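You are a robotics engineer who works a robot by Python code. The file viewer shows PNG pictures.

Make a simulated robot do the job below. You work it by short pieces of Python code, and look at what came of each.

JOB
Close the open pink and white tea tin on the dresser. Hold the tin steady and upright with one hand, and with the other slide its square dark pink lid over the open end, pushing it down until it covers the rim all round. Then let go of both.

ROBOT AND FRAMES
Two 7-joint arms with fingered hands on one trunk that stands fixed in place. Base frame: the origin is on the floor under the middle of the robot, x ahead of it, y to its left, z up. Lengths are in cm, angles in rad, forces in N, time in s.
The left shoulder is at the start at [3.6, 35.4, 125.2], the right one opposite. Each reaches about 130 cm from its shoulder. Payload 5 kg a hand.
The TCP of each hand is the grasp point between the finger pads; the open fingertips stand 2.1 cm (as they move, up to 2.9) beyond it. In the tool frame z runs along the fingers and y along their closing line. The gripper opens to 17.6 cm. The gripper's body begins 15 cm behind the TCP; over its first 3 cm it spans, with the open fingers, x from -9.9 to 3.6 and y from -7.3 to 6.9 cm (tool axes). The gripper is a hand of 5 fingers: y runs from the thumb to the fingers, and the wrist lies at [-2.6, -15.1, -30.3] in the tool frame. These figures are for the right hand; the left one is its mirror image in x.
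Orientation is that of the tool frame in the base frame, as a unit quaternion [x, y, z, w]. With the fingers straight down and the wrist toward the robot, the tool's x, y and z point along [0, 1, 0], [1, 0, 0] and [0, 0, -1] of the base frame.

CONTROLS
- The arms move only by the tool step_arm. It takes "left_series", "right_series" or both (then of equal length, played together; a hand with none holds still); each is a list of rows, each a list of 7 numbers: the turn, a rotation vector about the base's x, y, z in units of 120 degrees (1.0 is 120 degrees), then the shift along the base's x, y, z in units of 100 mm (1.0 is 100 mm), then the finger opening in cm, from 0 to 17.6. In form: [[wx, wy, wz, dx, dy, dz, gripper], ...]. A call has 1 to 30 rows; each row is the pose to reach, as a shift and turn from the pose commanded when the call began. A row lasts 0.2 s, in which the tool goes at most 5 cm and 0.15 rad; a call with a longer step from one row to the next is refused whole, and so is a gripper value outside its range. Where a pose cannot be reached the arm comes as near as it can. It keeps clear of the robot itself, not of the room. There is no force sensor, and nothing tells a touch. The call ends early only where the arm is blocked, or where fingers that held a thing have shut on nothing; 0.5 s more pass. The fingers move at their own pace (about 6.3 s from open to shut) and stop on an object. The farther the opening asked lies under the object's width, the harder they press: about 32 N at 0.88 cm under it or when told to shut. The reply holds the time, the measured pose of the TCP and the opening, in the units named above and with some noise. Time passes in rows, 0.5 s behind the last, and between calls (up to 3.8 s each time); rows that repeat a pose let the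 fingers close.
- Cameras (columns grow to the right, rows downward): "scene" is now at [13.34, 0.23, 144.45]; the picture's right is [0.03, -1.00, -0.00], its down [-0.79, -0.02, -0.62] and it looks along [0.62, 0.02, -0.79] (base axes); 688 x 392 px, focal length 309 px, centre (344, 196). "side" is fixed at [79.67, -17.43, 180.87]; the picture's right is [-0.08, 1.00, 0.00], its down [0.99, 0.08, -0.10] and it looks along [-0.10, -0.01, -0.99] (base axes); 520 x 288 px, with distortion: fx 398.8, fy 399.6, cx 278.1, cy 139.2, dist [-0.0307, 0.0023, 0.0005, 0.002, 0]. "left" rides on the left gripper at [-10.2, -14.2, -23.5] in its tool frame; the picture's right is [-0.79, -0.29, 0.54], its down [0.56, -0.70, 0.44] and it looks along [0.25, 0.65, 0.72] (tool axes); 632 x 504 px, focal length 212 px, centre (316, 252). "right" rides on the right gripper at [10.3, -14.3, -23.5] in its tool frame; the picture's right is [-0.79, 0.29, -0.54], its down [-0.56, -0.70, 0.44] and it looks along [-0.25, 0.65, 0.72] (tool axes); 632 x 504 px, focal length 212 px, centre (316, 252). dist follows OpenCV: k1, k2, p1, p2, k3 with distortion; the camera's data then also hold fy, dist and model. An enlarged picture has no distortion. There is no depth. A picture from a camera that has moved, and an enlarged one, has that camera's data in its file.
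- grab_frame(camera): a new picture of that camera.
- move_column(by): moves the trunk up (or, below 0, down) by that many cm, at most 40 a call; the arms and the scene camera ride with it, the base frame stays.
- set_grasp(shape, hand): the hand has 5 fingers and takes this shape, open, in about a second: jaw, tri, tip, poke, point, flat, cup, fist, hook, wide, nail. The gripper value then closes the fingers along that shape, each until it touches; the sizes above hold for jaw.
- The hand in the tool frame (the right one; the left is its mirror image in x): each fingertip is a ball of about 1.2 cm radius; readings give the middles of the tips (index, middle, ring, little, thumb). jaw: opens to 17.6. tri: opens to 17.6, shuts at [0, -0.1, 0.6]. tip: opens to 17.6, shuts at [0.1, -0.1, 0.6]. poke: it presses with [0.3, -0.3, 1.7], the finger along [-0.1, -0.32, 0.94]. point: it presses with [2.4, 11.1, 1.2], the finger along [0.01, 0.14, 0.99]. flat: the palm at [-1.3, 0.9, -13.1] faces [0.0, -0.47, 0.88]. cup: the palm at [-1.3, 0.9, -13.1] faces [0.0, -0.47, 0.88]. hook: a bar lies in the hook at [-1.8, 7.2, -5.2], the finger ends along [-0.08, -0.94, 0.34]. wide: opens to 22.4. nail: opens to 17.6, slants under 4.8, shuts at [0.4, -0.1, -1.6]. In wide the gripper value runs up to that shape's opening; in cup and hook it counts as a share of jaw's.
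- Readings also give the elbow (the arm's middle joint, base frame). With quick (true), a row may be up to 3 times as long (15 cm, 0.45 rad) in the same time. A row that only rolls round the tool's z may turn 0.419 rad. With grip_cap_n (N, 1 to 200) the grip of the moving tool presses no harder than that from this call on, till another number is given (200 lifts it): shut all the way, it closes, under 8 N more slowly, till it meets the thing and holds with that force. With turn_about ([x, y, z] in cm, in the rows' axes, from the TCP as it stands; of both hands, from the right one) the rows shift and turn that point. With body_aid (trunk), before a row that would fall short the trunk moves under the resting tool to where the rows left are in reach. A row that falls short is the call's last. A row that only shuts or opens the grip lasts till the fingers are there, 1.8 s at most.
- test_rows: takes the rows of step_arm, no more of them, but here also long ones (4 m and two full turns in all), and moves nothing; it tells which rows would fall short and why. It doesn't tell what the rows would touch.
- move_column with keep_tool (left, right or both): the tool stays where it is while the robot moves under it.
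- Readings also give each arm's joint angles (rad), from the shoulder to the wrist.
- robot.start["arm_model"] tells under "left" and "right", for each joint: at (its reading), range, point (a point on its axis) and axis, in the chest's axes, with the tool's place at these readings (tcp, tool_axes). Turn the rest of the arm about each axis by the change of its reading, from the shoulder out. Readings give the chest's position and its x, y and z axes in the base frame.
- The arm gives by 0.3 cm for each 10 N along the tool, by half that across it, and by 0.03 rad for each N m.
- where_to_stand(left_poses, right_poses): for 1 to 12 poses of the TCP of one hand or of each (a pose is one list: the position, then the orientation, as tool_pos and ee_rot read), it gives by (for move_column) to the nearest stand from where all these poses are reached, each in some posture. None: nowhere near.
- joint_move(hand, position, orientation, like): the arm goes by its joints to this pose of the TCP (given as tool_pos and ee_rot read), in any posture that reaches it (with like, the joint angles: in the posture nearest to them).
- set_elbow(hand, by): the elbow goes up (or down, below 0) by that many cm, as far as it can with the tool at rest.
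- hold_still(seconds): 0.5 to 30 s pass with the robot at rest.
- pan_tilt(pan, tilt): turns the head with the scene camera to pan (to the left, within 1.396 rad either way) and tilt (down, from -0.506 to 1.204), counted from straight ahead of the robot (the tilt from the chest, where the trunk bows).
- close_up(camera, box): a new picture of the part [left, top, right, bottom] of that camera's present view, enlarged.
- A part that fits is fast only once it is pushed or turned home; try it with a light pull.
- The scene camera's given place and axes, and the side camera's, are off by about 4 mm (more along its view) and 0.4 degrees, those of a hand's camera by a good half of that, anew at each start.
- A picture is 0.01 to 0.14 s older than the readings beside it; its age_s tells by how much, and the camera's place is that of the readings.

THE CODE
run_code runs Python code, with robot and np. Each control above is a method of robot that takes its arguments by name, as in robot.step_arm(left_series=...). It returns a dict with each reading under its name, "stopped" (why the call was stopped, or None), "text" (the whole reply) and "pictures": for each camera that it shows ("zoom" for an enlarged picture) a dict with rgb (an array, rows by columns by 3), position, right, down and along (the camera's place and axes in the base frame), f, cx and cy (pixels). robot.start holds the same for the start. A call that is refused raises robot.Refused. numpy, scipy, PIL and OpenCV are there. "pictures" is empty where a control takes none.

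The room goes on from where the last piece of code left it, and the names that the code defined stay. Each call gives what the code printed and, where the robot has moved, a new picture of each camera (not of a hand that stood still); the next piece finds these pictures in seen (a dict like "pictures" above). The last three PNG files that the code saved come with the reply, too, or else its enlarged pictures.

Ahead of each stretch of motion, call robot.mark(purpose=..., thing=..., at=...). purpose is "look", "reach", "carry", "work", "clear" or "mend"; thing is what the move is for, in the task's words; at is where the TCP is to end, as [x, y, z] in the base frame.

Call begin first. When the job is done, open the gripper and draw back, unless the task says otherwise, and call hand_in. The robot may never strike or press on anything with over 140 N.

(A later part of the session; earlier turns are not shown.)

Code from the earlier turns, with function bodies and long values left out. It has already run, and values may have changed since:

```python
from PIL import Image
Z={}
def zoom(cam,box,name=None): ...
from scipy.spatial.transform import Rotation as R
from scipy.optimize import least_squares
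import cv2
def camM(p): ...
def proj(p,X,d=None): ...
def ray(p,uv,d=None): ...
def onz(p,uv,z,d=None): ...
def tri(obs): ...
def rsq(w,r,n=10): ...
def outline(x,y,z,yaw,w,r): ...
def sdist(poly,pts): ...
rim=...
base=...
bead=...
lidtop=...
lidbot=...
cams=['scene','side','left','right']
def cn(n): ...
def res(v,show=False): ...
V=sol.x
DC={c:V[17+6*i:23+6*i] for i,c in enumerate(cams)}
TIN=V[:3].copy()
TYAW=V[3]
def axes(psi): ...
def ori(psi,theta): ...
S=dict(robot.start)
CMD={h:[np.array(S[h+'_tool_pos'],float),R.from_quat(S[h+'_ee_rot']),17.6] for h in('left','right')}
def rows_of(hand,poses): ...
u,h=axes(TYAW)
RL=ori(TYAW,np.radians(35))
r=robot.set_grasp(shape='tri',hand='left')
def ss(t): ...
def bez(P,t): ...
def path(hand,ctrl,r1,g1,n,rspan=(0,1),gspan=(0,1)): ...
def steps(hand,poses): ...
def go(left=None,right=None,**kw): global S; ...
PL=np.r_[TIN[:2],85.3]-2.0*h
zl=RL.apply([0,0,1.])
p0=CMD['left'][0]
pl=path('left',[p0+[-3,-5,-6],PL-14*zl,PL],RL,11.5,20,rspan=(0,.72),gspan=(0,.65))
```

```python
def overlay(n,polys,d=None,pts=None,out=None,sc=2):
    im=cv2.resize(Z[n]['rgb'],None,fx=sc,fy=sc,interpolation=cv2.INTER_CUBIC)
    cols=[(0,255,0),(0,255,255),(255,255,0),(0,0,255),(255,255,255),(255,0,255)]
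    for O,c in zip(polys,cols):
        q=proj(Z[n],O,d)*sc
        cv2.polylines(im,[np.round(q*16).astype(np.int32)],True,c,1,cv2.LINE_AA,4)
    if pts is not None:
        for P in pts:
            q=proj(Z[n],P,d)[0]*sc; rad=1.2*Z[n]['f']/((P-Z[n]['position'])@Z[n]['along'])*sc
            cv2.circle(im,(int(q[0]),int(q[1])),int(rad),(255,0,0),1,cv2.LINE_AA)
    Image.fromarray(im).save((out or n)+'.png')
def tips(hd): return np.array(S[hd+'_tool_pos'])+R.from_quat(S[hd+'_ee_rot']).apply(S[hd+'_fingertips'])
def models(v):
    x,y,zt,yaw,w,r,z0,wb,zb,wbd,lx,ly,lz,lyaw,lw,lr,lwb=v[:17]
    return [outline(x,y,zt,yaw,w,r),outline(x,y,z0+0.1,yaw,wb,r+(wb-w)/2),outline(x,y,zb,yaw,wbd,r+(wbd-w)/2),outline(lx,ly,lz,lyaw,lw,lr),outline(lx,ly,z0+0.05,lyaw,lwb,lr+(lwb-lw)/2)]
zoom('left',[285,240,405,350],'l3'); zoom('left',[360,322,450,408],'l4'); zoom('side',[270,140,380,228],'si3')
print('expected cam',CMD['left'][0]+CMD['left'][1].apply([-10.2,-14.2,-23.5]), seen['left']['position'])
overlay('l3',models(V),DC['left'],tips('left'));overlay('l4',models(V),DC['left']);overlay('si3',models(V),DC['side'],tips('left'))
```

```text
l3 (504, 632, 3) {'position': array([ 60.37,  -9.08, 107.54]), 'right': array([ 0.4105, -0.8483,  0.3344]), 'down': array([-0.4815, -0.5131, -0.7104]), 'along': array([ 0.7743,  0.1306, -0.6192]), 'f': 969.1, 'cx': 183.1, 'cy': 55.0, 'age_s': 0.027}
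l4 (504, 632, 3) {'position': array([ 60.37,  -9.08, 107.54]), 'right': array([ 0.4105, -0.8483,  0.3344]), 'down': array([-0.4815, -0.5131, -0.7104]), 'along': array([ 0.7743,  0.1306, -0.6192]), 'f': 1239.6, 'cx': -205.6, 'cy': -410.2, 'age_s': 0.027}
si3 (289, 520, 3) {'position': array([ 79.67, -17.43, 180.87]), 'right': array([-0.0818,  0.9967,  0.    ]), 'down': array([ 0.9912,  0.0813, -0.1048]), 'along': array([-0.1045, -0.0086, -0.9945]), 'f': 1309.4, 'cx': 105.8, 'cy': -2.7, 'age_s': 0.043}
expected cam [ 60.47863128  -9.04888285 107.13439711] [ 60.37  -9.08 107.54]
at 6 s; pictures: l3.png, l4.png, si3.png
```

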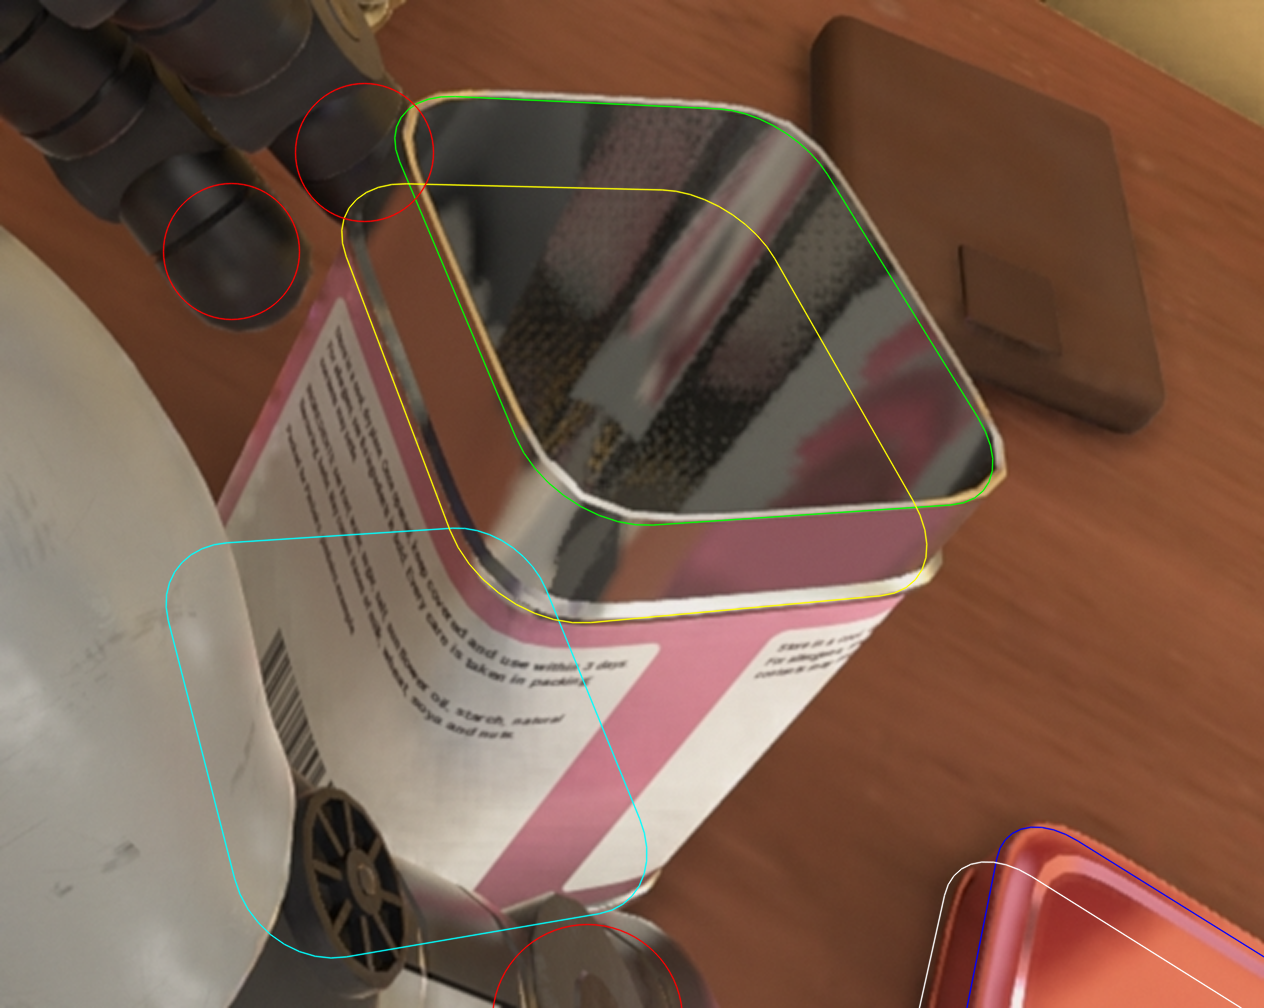

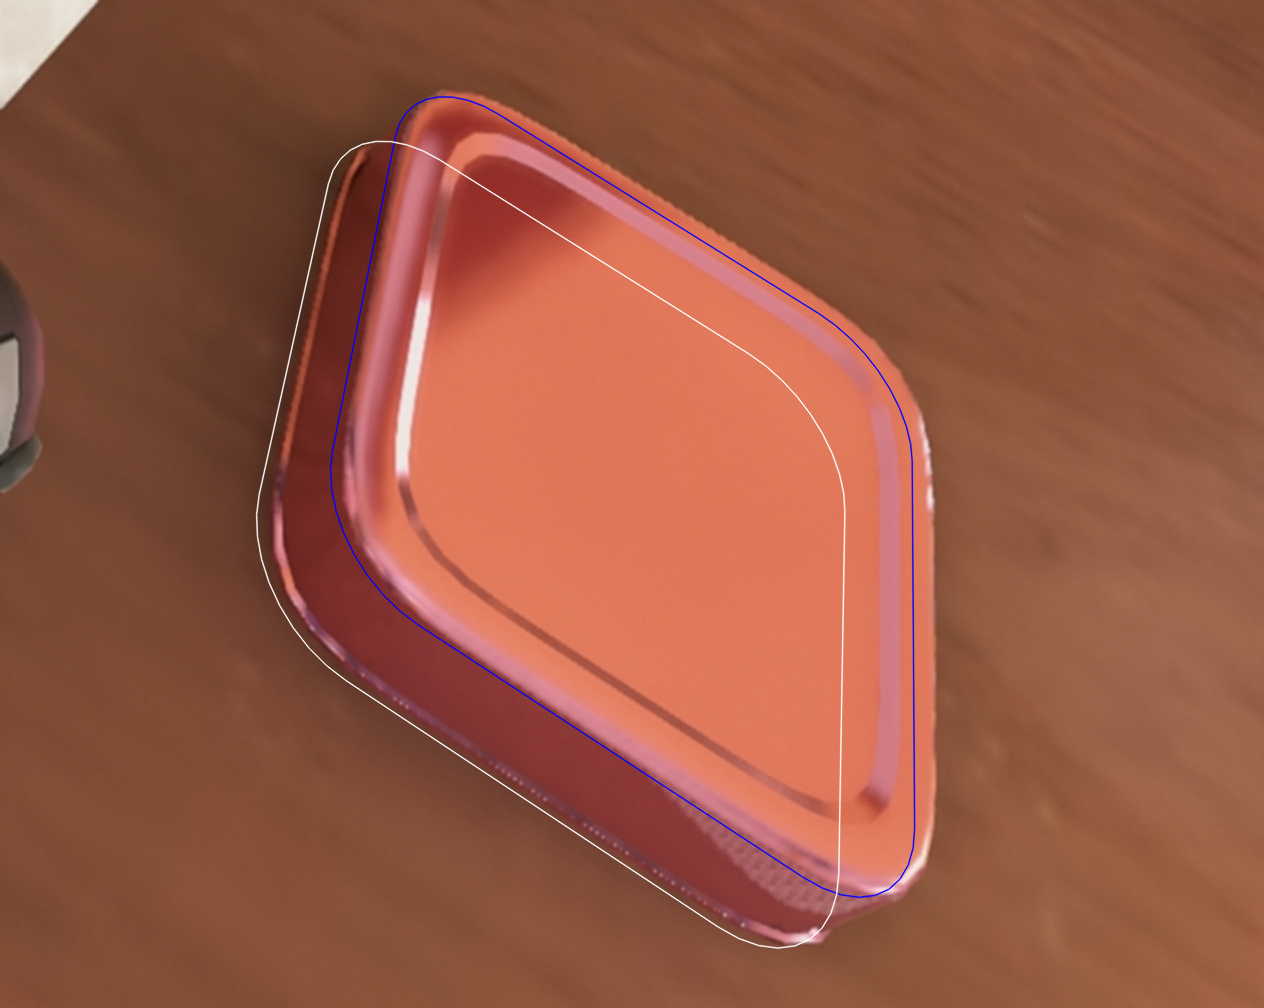

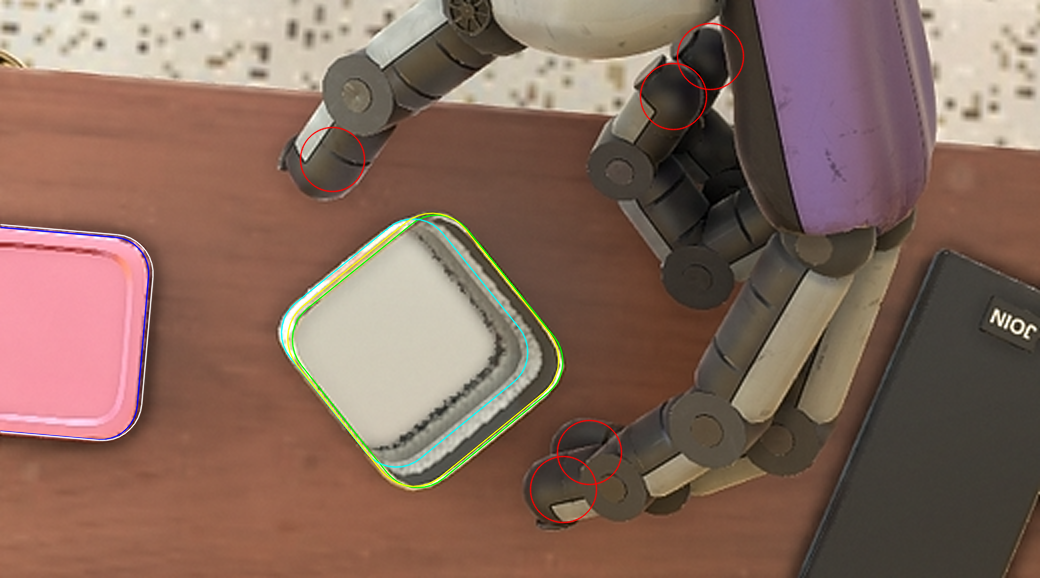

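```python
for i in range(3):
    r=robot.grab_frame(camera='left'); print(r['text']); print({k:v for k,v in r['pictures']['left'].items() if k!='rgb'})
print(r.keys())
```

```text
taken
{'position': array([ 60.37,  -9.08, 107.54]), 'right': array([ 0.4105, -0.8483,  0.3344]), 'down': array([-0.4815, -0.5131, -0.7104]), 'along': array([ 0.7743,  0.1306, -0.6192]), 'f': 211.5, 'cx': 316.0, 'cy': 252.0, 'age_s': 0.027}
taken
{'position': array([ 60.37,  -9.08, 107.54]), 'right': array([ 0.4105, -0.8483,  0.3344]), 'down': array([-0.4815, -0.5131, -0.7104]), 'along': array([ 0.7743,  0.1306, -0.6192]), 'f': 211.5, 'cx': 316.0, 'cy': 252.0, 'age_s': 0.027}
taken
{'position': array([ 60.37,  -9.08, 107.54]), 'right': array([ 0.4105, -0.8483,  0.3344]), 'down': array([-0.4815, -0.5131, -0.7104]), 'along': array([ 0.7743,  0.1306, -0.6192]), 'f': 211.5, 'cx': 316.0, 'cy': 252.0, 'age_s': 0.027}
dict_keys(['stopped', 'text', 'taken', 'pictures'])
at 6 s; pictures: none, as the robot has not moved
```

```python
HE={}
for hd in('left','right'):
    p=robot.start['pictures'][hd]; Rt=R.from_quat(robot.start[hd+'_ee_rot'])
    HE[hd]=(Rt.inv().apply(p['position']-np.array(robot.start[hd+'_tool_pos'])), Rt.inv()*R.from_matrix(camM(p).T))
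    print(hd,HE[hd][0],np.round(HE[hd][1].as_matrix().T,4))
def tcp_from_cam(hd,p):
    Rt=R.from_matrix(camM(p).T)*HE[hd][1].inv()
    return p['position']-Rt.apply(HE[hd][0]),Rt
def settled(hd,p):
    a,b=tcp_from_cam(hd,p); print(hd,'settled',np.round(a,2),'err',np.round(a-CMD[hd][0],2),np.round((b*CMD[hd][1].inv()).as_rotvec(),4))
settled('left',Z['l3'])
H=lambda L:[(a/2,b/2) for a,b in L]
rim['l3']=H([(470,90),(560,94),(650,98),(730,102),(785,118),(822,149),(880,237),(935,321),(985,398),(1003,440),(1005,473),(983,495),(940,507),(850,512),(750,519),(680,523),(630,522),(580,503),(540,470),(490,370),(450,272),(410,172),(404,135),(415,104)])
bead['l3']=H([(352,240),(390,340),(430,445),(470,550),(520,600),(580,618),(700,612),(800,602),(900,591),(940,565)])
base['l3']=H([(600,910),(640,897),(660,875)])
lidtop['l4']=H([(445,91),(500,105),(600,163),(700,225),(800,287),(870,335),(915,400),(933,480),(935,600),(936,720),(934,830),(915,875),(880,895),(820,870),(700,793),(580,715),(460,638),(400,595),(360,535),(345,460),(370,340),(395,210),(415,115)])
lidbot['l4']=H([(362,150),(335,210),(310,325),(285,440),(273,520),(290,600),(345,665),(450,738),(560,810),(680,888),(760,934),(805,945)])
VIEW={'l1':'L0','l2':'L0','r1':'R0','r2':'R0','l3':'L1','l4':'L1'}
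def fit(V0,show=True):
    views=sorted(set(VIEW.values()))
    def res(v,show=False):
        D={c:v[17+6*i:23+6*i] for i,c in enumerate(cams)}
        E={c:v[41+6*i:47+6*i] for i,c in enumerate(views)}
        out=[]
        for nm,SS,O in zip(['rim','base','bead','lt','lb'],[rim,base,bead,lidtop,lidbot],models(v)):
            for n,pts in SS.items():
                d=D[cn(n)]+(E[VIEW[n]] if n in VIEW else 0)
                e=sdist(proj(Z[n],O,d),pts); out+=list(e/2)
                if show: print(nm,n,np.round(np.sqrt((e**2).mean()),1),np.round(e.mean(),1))
        for c in cams:
            s=1 if c in('scene','side') else .6
            out+=list(D[c][:3]/(np.array([.3,.3,.5])*s))+list(D[c][3:]/(0.005*s))
        for c in views: out+=list(E[c][:3]/.05)+list(E[c][3:]/.0015)
        return np.array(out)
    sol=least_squares(res,np.r_[V0[:41],np.zeros(6*len(views))]); v=sol.x
    if show: res(v,True)
    sd=np.sqrt(np.diag(np.linalg.inv(sol.jac.T@sol.jac)))
    for n,a,s in zip('x,y,zt,yaw,w,r,z0,wb,zb,wbd,lx,ly,lz,lyaw,lw,lr,lwb'.split(','),v,sd): print(n,round(a,3),round(s,3))
    return v,{c:v[17+6*i:23+6*i] for i,c in enumerate(cams)},{c:v[41+6*i:47+6*i] for i,c in enumerate(views)}
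V,DC,DE=fit(V)
for k,v in {**DC,**DE}.items(): print(k,np.round(v,4))
print('tin - TCP cmd: u',(V[:3]-PL)@u,'h',(V[:3]-PL)@h)
```

```text
left [-10.30329957 -14.22670043 -23.54559646] [[-0.7898 -0.2882  0.5414]
 [ 0.5583 -0.7033  0.44  ]
 [ 0.254   0.6498  0.7164]]
right [  9.95680242 -14.29931243 -23.62388515] [[-0.79    0.2895 -0.5404]
 [-0.5586 -0.7032  0.4399]
 [-0.2527  0.6494  0.7173]]
left settled [79.88 -8.89 85.58] err [-0.12  0.08  0.28] [0.002  0.0006 0.0014]
rim sc1 1.0 0.3
rim si1 1.4 -0.6
rim l1 1.2 -0.5
rim r1 1.1 -0.6
rim l3 1.3 0.9
base sc1 1.3 -0.4
base l1 1.5 0.5
base r1 0.8 -0.5
base l3 1.9 0.6
bead sc1 1.5 0.6
bead l1 1.9 -0.7
bead r1 0.6 0.1
bead l3 0.9 0.1
lt sc2 0.9 -0.0
lt si2 0.9 0.7
lt l2 1.5 -0.6
lt r2 1.5 0.2
lt l4 1.0 0.0
lb sc2 1.2 0.1
lb l2 1.6 0.2
lb r2 1.1 -0.3
lb l4 0.8 0.1
x 81.257 0.192
y -10.453 0.101
zt 91.276 0.229
yaw 0.759 0.005
w 7.286 0.036
r 1.342 0.045
z0 80.032 0.28
wb 7.502 0.06
zb 89.406 0.239
wbd 7.509 0.066
lx 81.997 0.202
ly -24.078 0.095
lz 81.619 0.273
lyaw -0.0 0.004
lw 7.54 0.036
lr 1.369 0.035
lwb 7.789 0.048
scene [0.0586 0.133  0.3657 0.0045 0.0036 0.0018]
side [-0.1743 -0.1682  0.3795 -0.0033  0.0033  0.0024]
left [-0.126  -0.1697 -0.0297 -0.0018 -0.0003 -0.0052]
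right [-0.0215 -0.0058 -0.0678 -0.0014  0.0001  0.0036]
L0 [ 0.0007 -0.0054 -0.0346 -0.0014 -0.0014  0.0004]
L1 [-0.0105 -0.0077  0.0338  0.0009  0.0013 -0.0017]
R0 [-0.0017 -0.0004 -0.0019 -0.0003  0.      0.0009]
tin - TCP cmd: u -0.11318268751359138 h 1.9385104026561923
at 6 s; pictures: none, as the robot has not moved
```

```python
go(left=[(PL,RL,0.0)],grip_cap_n=16)
```

```text
clock: 8.7
left_tool_pos: [79.87, -8.74, 85.49]
left_ee_rot: [0.35, 0.817, -0.182, 0.422]
left_opening: 6.59
left_shape: tri
left_fingertips: [[-1.45, 4.55, 0.72], [1.51, 4.35, 0.75], [4.32, -1.19, -10.41], [6.31, -1.33, -11.51], [0.07, -4.84, 0.49]]
left_joint angles: [0.78, 0.209, -1.169, 1.881, -0.253, -1.484, 2.309]
left_elbow: [37.35, 42.39, 88.78]
right_tool_pos: [66.61, -53.46, 101.91]
right_ee_rot: [0.706, 0.708, -0.002, 0.0]
right_opening: 17.57
right_shape: jaw
right_fingertips: [[1.15, 10.08, 0.59], [-1.87, 9.99, 0.78], [-4.84, 10.12, 0.02], [-7.56, 9.93, -3.23], [-0.03, -10.12, 0.43]]
right_joint angles: [0.738, 1.251, -0.356, 2.176, 1.117, -1.492, 0.681]
right_elbow: [16.61, -82.47, 114.14]
left joints allow a turn about the tool's z of: [1.92, -1.571]
trunk travel left (down, up): [-41.1, 39.0]
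chest position: [3.39, 0.02, 125.33]
chest axes: [[0.9969, -0.0003, -0.0787], [0.0003, 1.0, 0.0001], [0.0787, -0.0001, 0.9969]]
head pan, tilt: [0.031, 0.894]
stopped: None
left err [-0.13  0.23  0.19] [ 0.0026  0.0052 -0.0002]
right err [0.   0.02 0.06] [-0.0014  0.0014  0.0014]
at 9 s; pictures: scene, left, side
```

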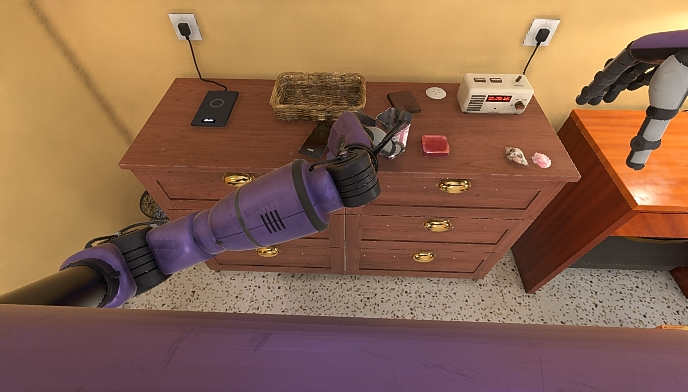

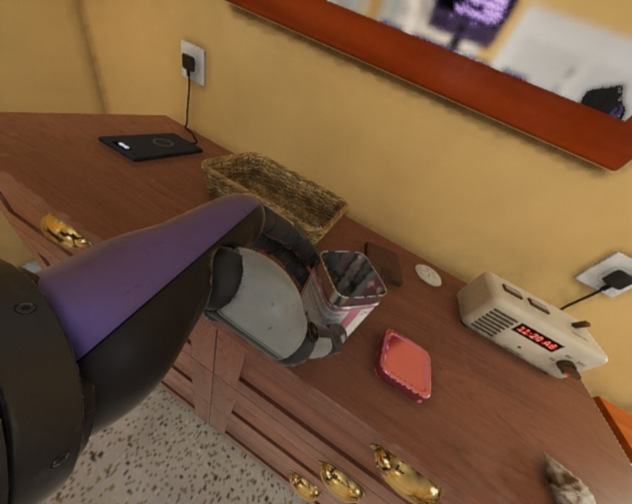

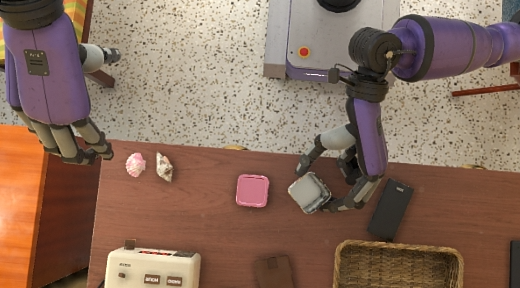

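```python
zoom('left',[285,240,405,350],'l5'); zoom('side',[283,166,338,219],'si4'); zoom('right',[55,78,155,182],'r3'); zoom('scene',[365,102,420,162],'sc3');zoom('left',[360,322,450,408],'l6')
overlay('l5',models(V),DC['left']+DE['L1'],tips('left'));overlay('r3',models(V),DC['right']+DE['R0'],tips('left'));overlay('si4',models(V),DC['side'],tips('left'))
```

```text
l5 (504, 632, 3) {'position': array([ 60.4 ,  -9.11, 107.53]), 'right': array([ 0.4105, -0.8483,  0.3344]), 'down': array([-0.4825, -0.5133, -0.7097]), 'along': array([ 0.7737,  0.13  , -0.6201]), 'f': 969.1, 'cx': 183.1, 'cy': 55.0, 'age_s': 0.029}
si4 (289, 520, 3) {'position': array([ 79.67, -17.43, 180.87]), 'right': array([-0.0818,  0.9967,  0.    ]), 'down': array([ 0.9912,  0.0813, -0.1048]), 'along': array([-0.1045, -0.0086, -0.9945]), 'f': 2173.6, 'cx': 83.4, 'cy': -145.7, 'age_s': 0.045}
r3 (504, 632, 3) {'position': array([ 52.45, -43.3 , 125.25]), 'right': array([ 0.2931, -0.7888,  0.5403]), 'down': array([-0.7024, -0.561 , -0.438 ]), 'along': array([ 0.6485, -0.2512, -0.7185]), 'f': 1025.1, 'cx': 1338.5, 'cy': 843.2, 'age_s': 0.035}
sc3 (392, 688, 3) {'position': array([ 13.32,   0.22, 144.44]), 'right': array([ 3.140e-02, -9.995e-01, -6.000e-04]), 'down': array([-0.7875, -0.0244, -0.6158]), 'along': array([ 0.6155,  0.0198, -0.7879]), 'f': 2020.6, 'cx': 27.1, 'cy': 614.1, 'age_s': 0.029}
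l6 (504, 632, 3) {'position': array([ 60.4 ,  -9.11, 107.53]), 'right': array([ 0.4105, -0.8483,  0.3344]), 'down': array([-0.4825, -0.5133, -0.7097]), 'along': array([ 0.7737,  0.13  , -0.6201]), 'f': 1239.6, 'cx': -205.6, 'cy': -410.2, 'age_s': 0.029}
at 9 s; pictures: l5.png, r3.png, si4.png
```

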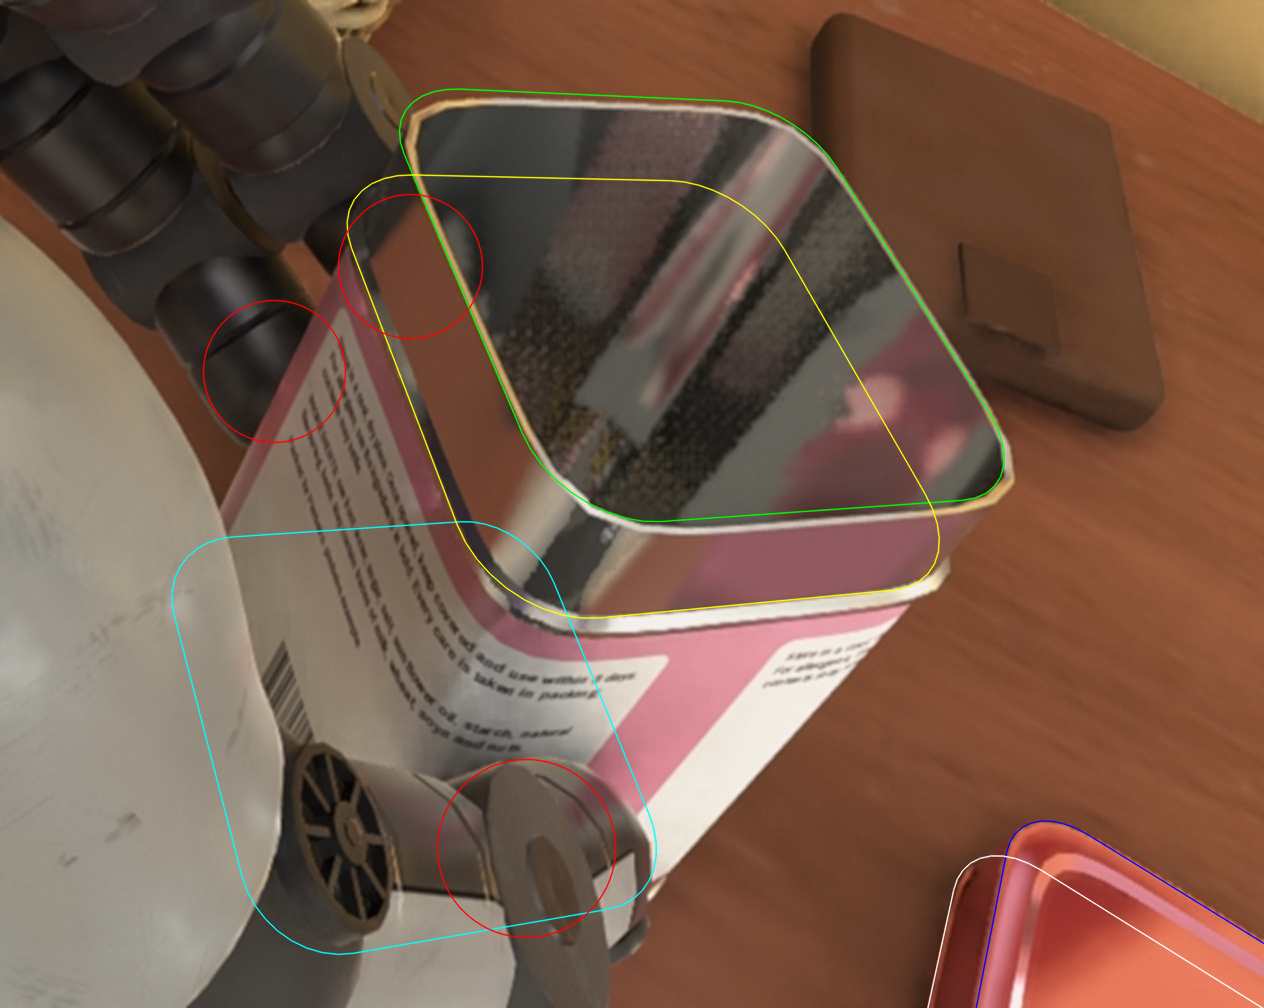

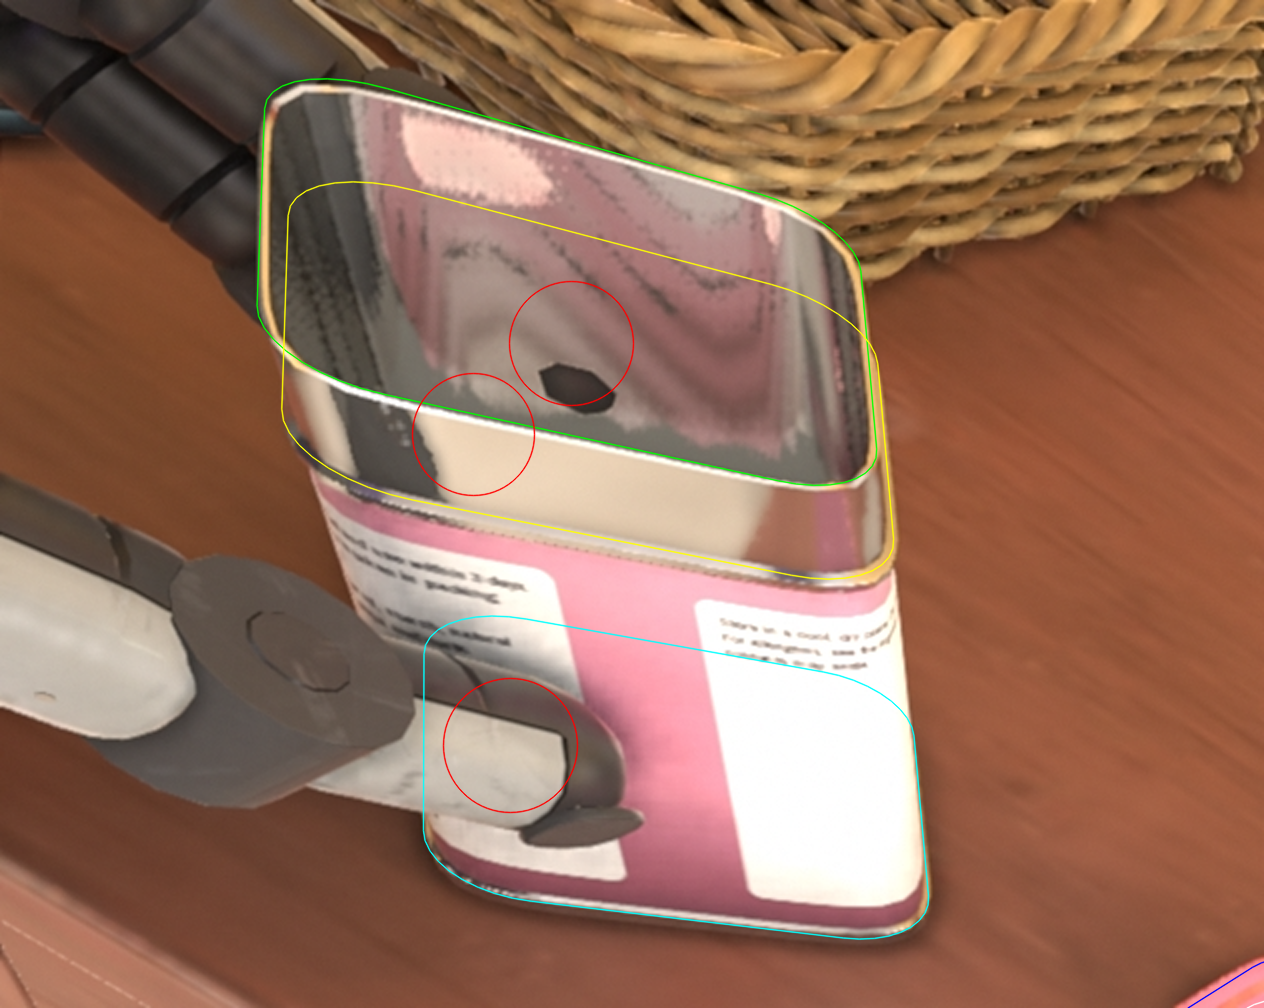

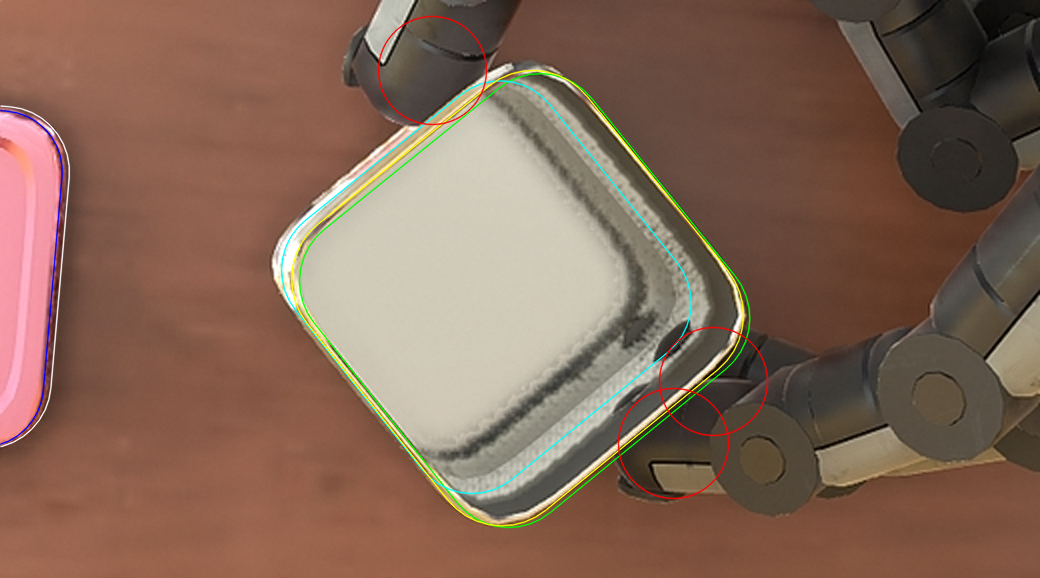

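```python
LID=V[10:13].copy(); Z0=V[6]
R0=ori(0,np.pi/2)
PG=np.r_[LID[0]+0.1,LID[1],Z0+2.2]
robot.mark(purpose="reach",thing="square dark pink lid",at=[float(a) for a in PG])
r=robot.set_grasp(shape='tri',hand='right')
p0=CMD['right'][0]; P1=PG+[0,0,2.0]
pr=path('right',[p0+[5,10,-1],P1+[0,0,11],P1],R0,10.0,17,rspan=(0,.7),gspan=(0,.8))
print(steps('right',pr))
go(right=pr)
```

```text
(np.float64(4.000677049884966), 0.00030609597415126637)
clock: 14.1
left_tool_pos: [79.87, -8.71, 85.48]
left_ee_rot: [0.349, 0.816, -0.182, 0.422]
left_opening: 6.47
left_shape: tri
left_fingertips: [[-1.53, 4.48, 0.75], [1.51, 4.35, 0.75], [4.39, -0.69, -11.46], [6.49, -1.03, -12.46], [-0.02, -5.04, 0.49]]
left_joint angles: [0.78, 0.211, -1.169, 1.881, -0.253, -1.484, 2.309]
left_elbow: [37.35, 42.39, 88.78]
right_tool_pos: [81.9, -24.16, 84.3]
right_ee_rot: [0.707, 0.708, -0.001, 0.0]
right_opening: 9.81
right_shape: tri
right_fingertips: [[1.47, 6.17, 0.67], [-1.54, 6.3, 0.73], [-4.38, -1.28, -9.75], [-6.42, -1.39, -10.78], [-0.1, -6.36, 0.48]]
right_joint angles: [0.929, 0.574, -0.836, 1.869, 0.534, -1.567, 0.853]
right_elbow: [38.21, -60.11, 98.69]
right joints allow a turn about the tool's z of: [2.269, -3.491]
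trunk travel left (down, up): [-41.1, 39.0]
chest position: [3.39, 0.03, 125.33]
chest axes: [[0.9969, -0.0002, -0.0787], [0.0002, 1.0, 0.0], [0.0787, -0.0001, 0.9969]]
head pan, tilt: [0.031, 0.894]
stopped: None
left err [-0.13  0.26  0.18] [0.0014 0.0048 0.0008]
right err [-0.2  -0.08  0.07] [-0.0014  0.0014  0.0014]
at 14 s; pictures: scene, right, side
```

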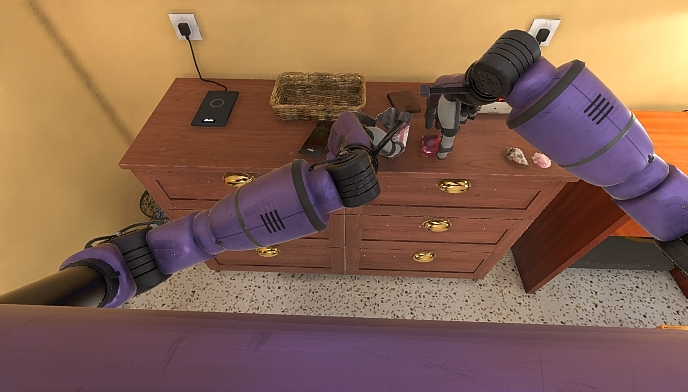

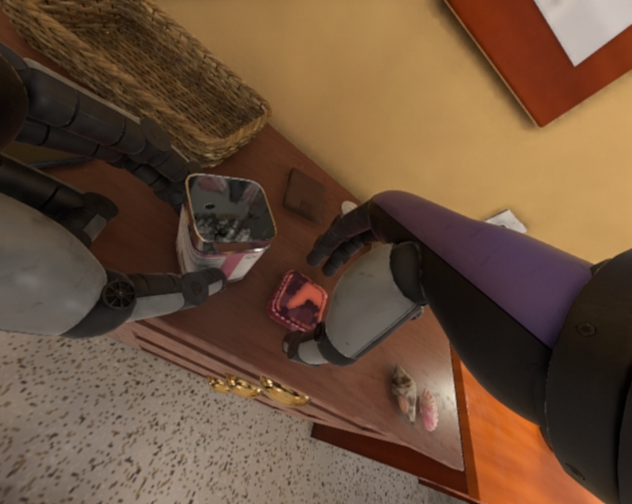

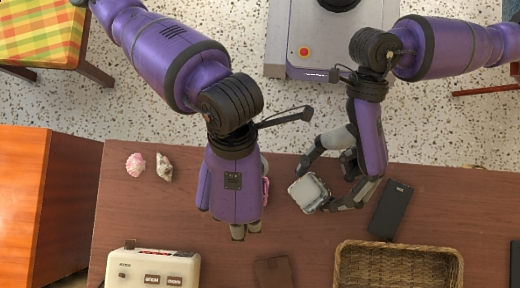

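```python
zoom('right',[245,240,365,370],'r4'); zoom('left',[345,280,485,430],'l7'); zoom('scene',[408,105,468,168],'sc4'); zoom('right',[160,165,295,290],'r5'); zoom('left',[285,240,405,350],'l8'); zoom('side',[283,166,338,219],'si5'); zoom('scene',[365,102,420,162],'sc5')
settled('right',Z['r4']); settled('left',Z['l7'])
overlay('r4',models(V)[3:],DC['right'],tips('right'));overlay('l7',models(V)[3:],DC['left']+DE['L1'],tips('right'));overlay('sc4',models(V)[3:],DC['scene'],tips('right'))
```

```text
r4 (504, 632, 3) {'position': array([ 67.63, -14.  , 107.84]), 'right': array([ 0.2903, -0.7891,  0.5414]), 'down': array([-0.7027, -0.5598, -0.4391]), 'along': array([ 0.6495, -0.253 , -0.7171]), 'f': 820.0, 'cx': 358.6, 'cy': 46.5, 'age_s': 0.038}
l7 (504, 632, 3) {'position': array([ 60.4 ,  -9.08, 107.52]), 'right': array([ 0.4103, -0.8484,  0.3344]), 'down': array([-0.4825, -0.5131, -0.7098]), 'along': array([ 0.7738,  0.1298, -0.6199]), 'f': 710.7, 'cx': -16.6, 'cy': -94.1, 'age_s': 0.032}
sc4 (392, 688, 3) {'position': array([ 13.33,   0.23, 144.44]), 'right': array([ 3.150e-02, -9.995e-01, -5.000e-04]), 'down': array([-0.7875, -0.0245, -0.6158]), 'along': array([ 0.6155,  0.0198, -0.7879]), 'f': 1924.3, 'cx': -240.9, 'cy': 566.2, 'age_s': 0.033}
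r5 (504, 632, 3) {'position': array([ 67.63, -14.  , 107.84]), 'right': array([ 0.2903, -0.7891,  0.5414]), 'down': array([-0.7027, -0.5598, -0.4391]), 'along': array([ 0.6495, -0.253 , -0.7171]), 'f': 852.9, 'cx': 672.8, 'cy': 350.8, 'age_s': 0.038}
l8 (504, 632, 3) {'position': array([ 60.4 ,  -9.08, 107.52]), 'right': array([ 0.4103, -0.8484,  0.3344]), 'down': array([-0.4825, -0.5131, -0.7098]), 'along': array([ 0.7738,  0.1298, -0.6199]), 'f': 969.1, 'cx': 183.1, 'cy': 55.0, 'age_s': 0.032}
si5 (289, 520, 3) {'position': array([ 79.67, -17.43, 180.87]), 'right': array([-0.0818,  0.9967,  0.    ]), 'down': array([ 0.9912,  0.0813, -0.1048]), 'along': array([-0.1045, -0.0086, -0.9945]), 'f': 2173.6, 'cx': 83.4, 'cy': -145.7, 'age_s': 0.049}
sc5 (392, 688, 3) {'position': array([ 13.33,   0.23, 144.44]), 'right': array([ 3.150e-02, -9.995e-01, -5.000e-04]), 'down': array([-0.7875, -0.0245, -0.6158]), 'along': array([ 0.6155,  0.0198, -0.7879]), 'f': 2020.6, 'cx': 27.1, 'cy': 614.1, 'age_s': 0.033}
right settled [ 81.94 -23.97  84.23] err [-0.16  0.1  -0.  ] [-0.0013  0.0001  0.0009]
left settled [79.9  -8.92 85.55] err [-0.11  0.05  0.25] [0.0016 0.0015 0.0008]
at 14 s; pictures: r4.png, l7.png, sc4.png
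```

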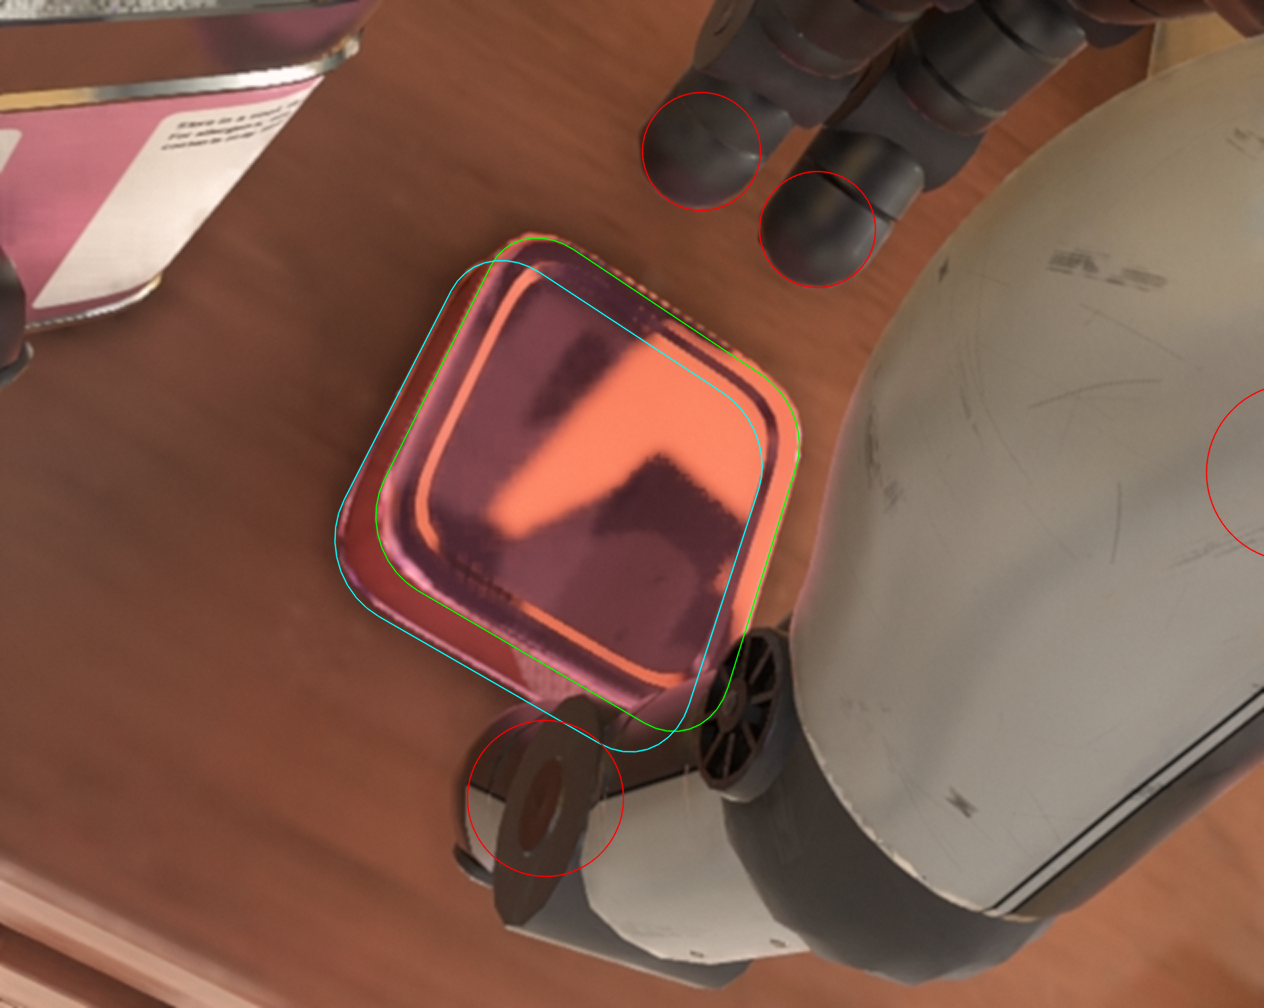

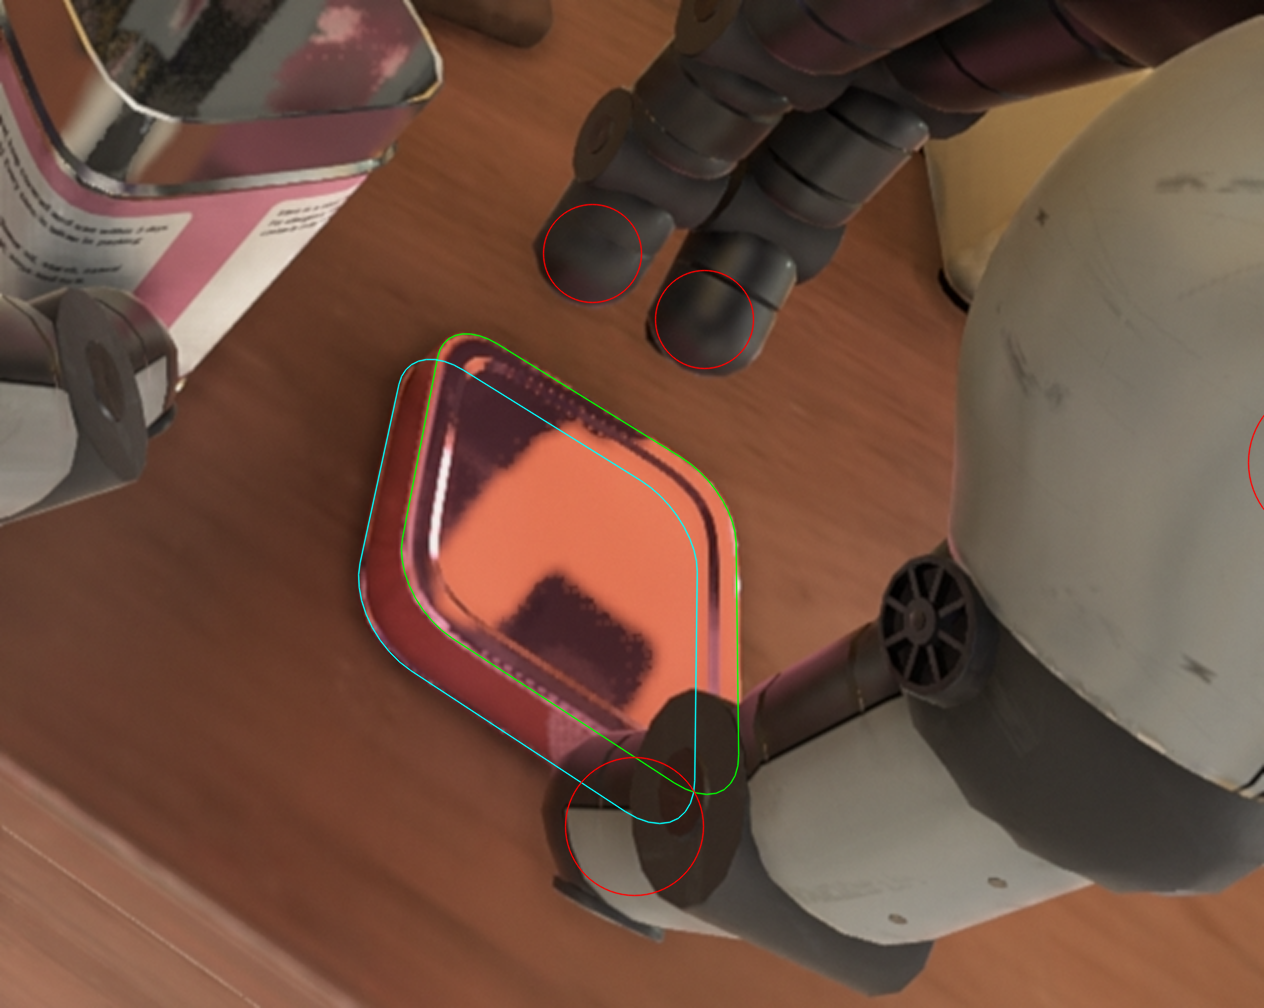

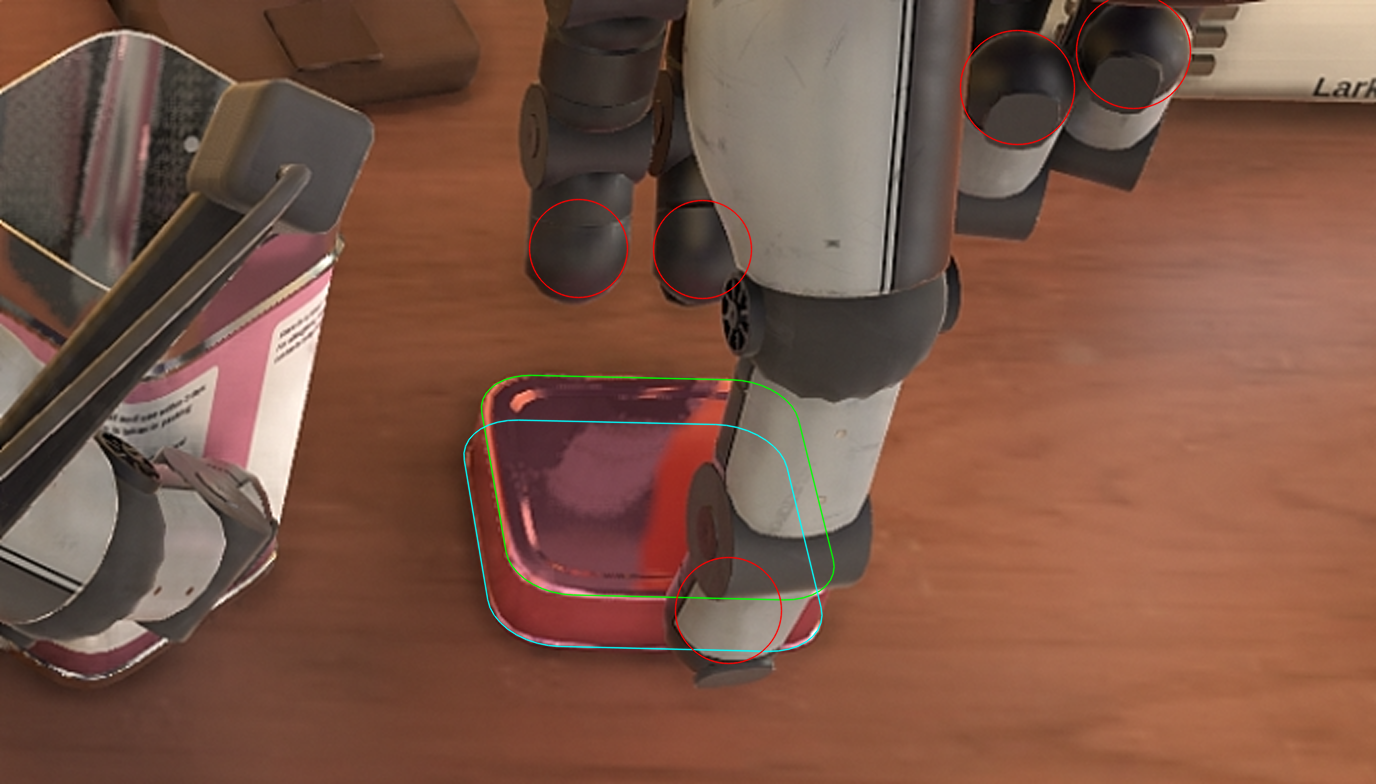

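```python
overlay('r5',[]);overlay('l8',[]);overlay('si5',[])
```

```text
at 14 s; pictures: r5.png, l8.png, si5.png
```

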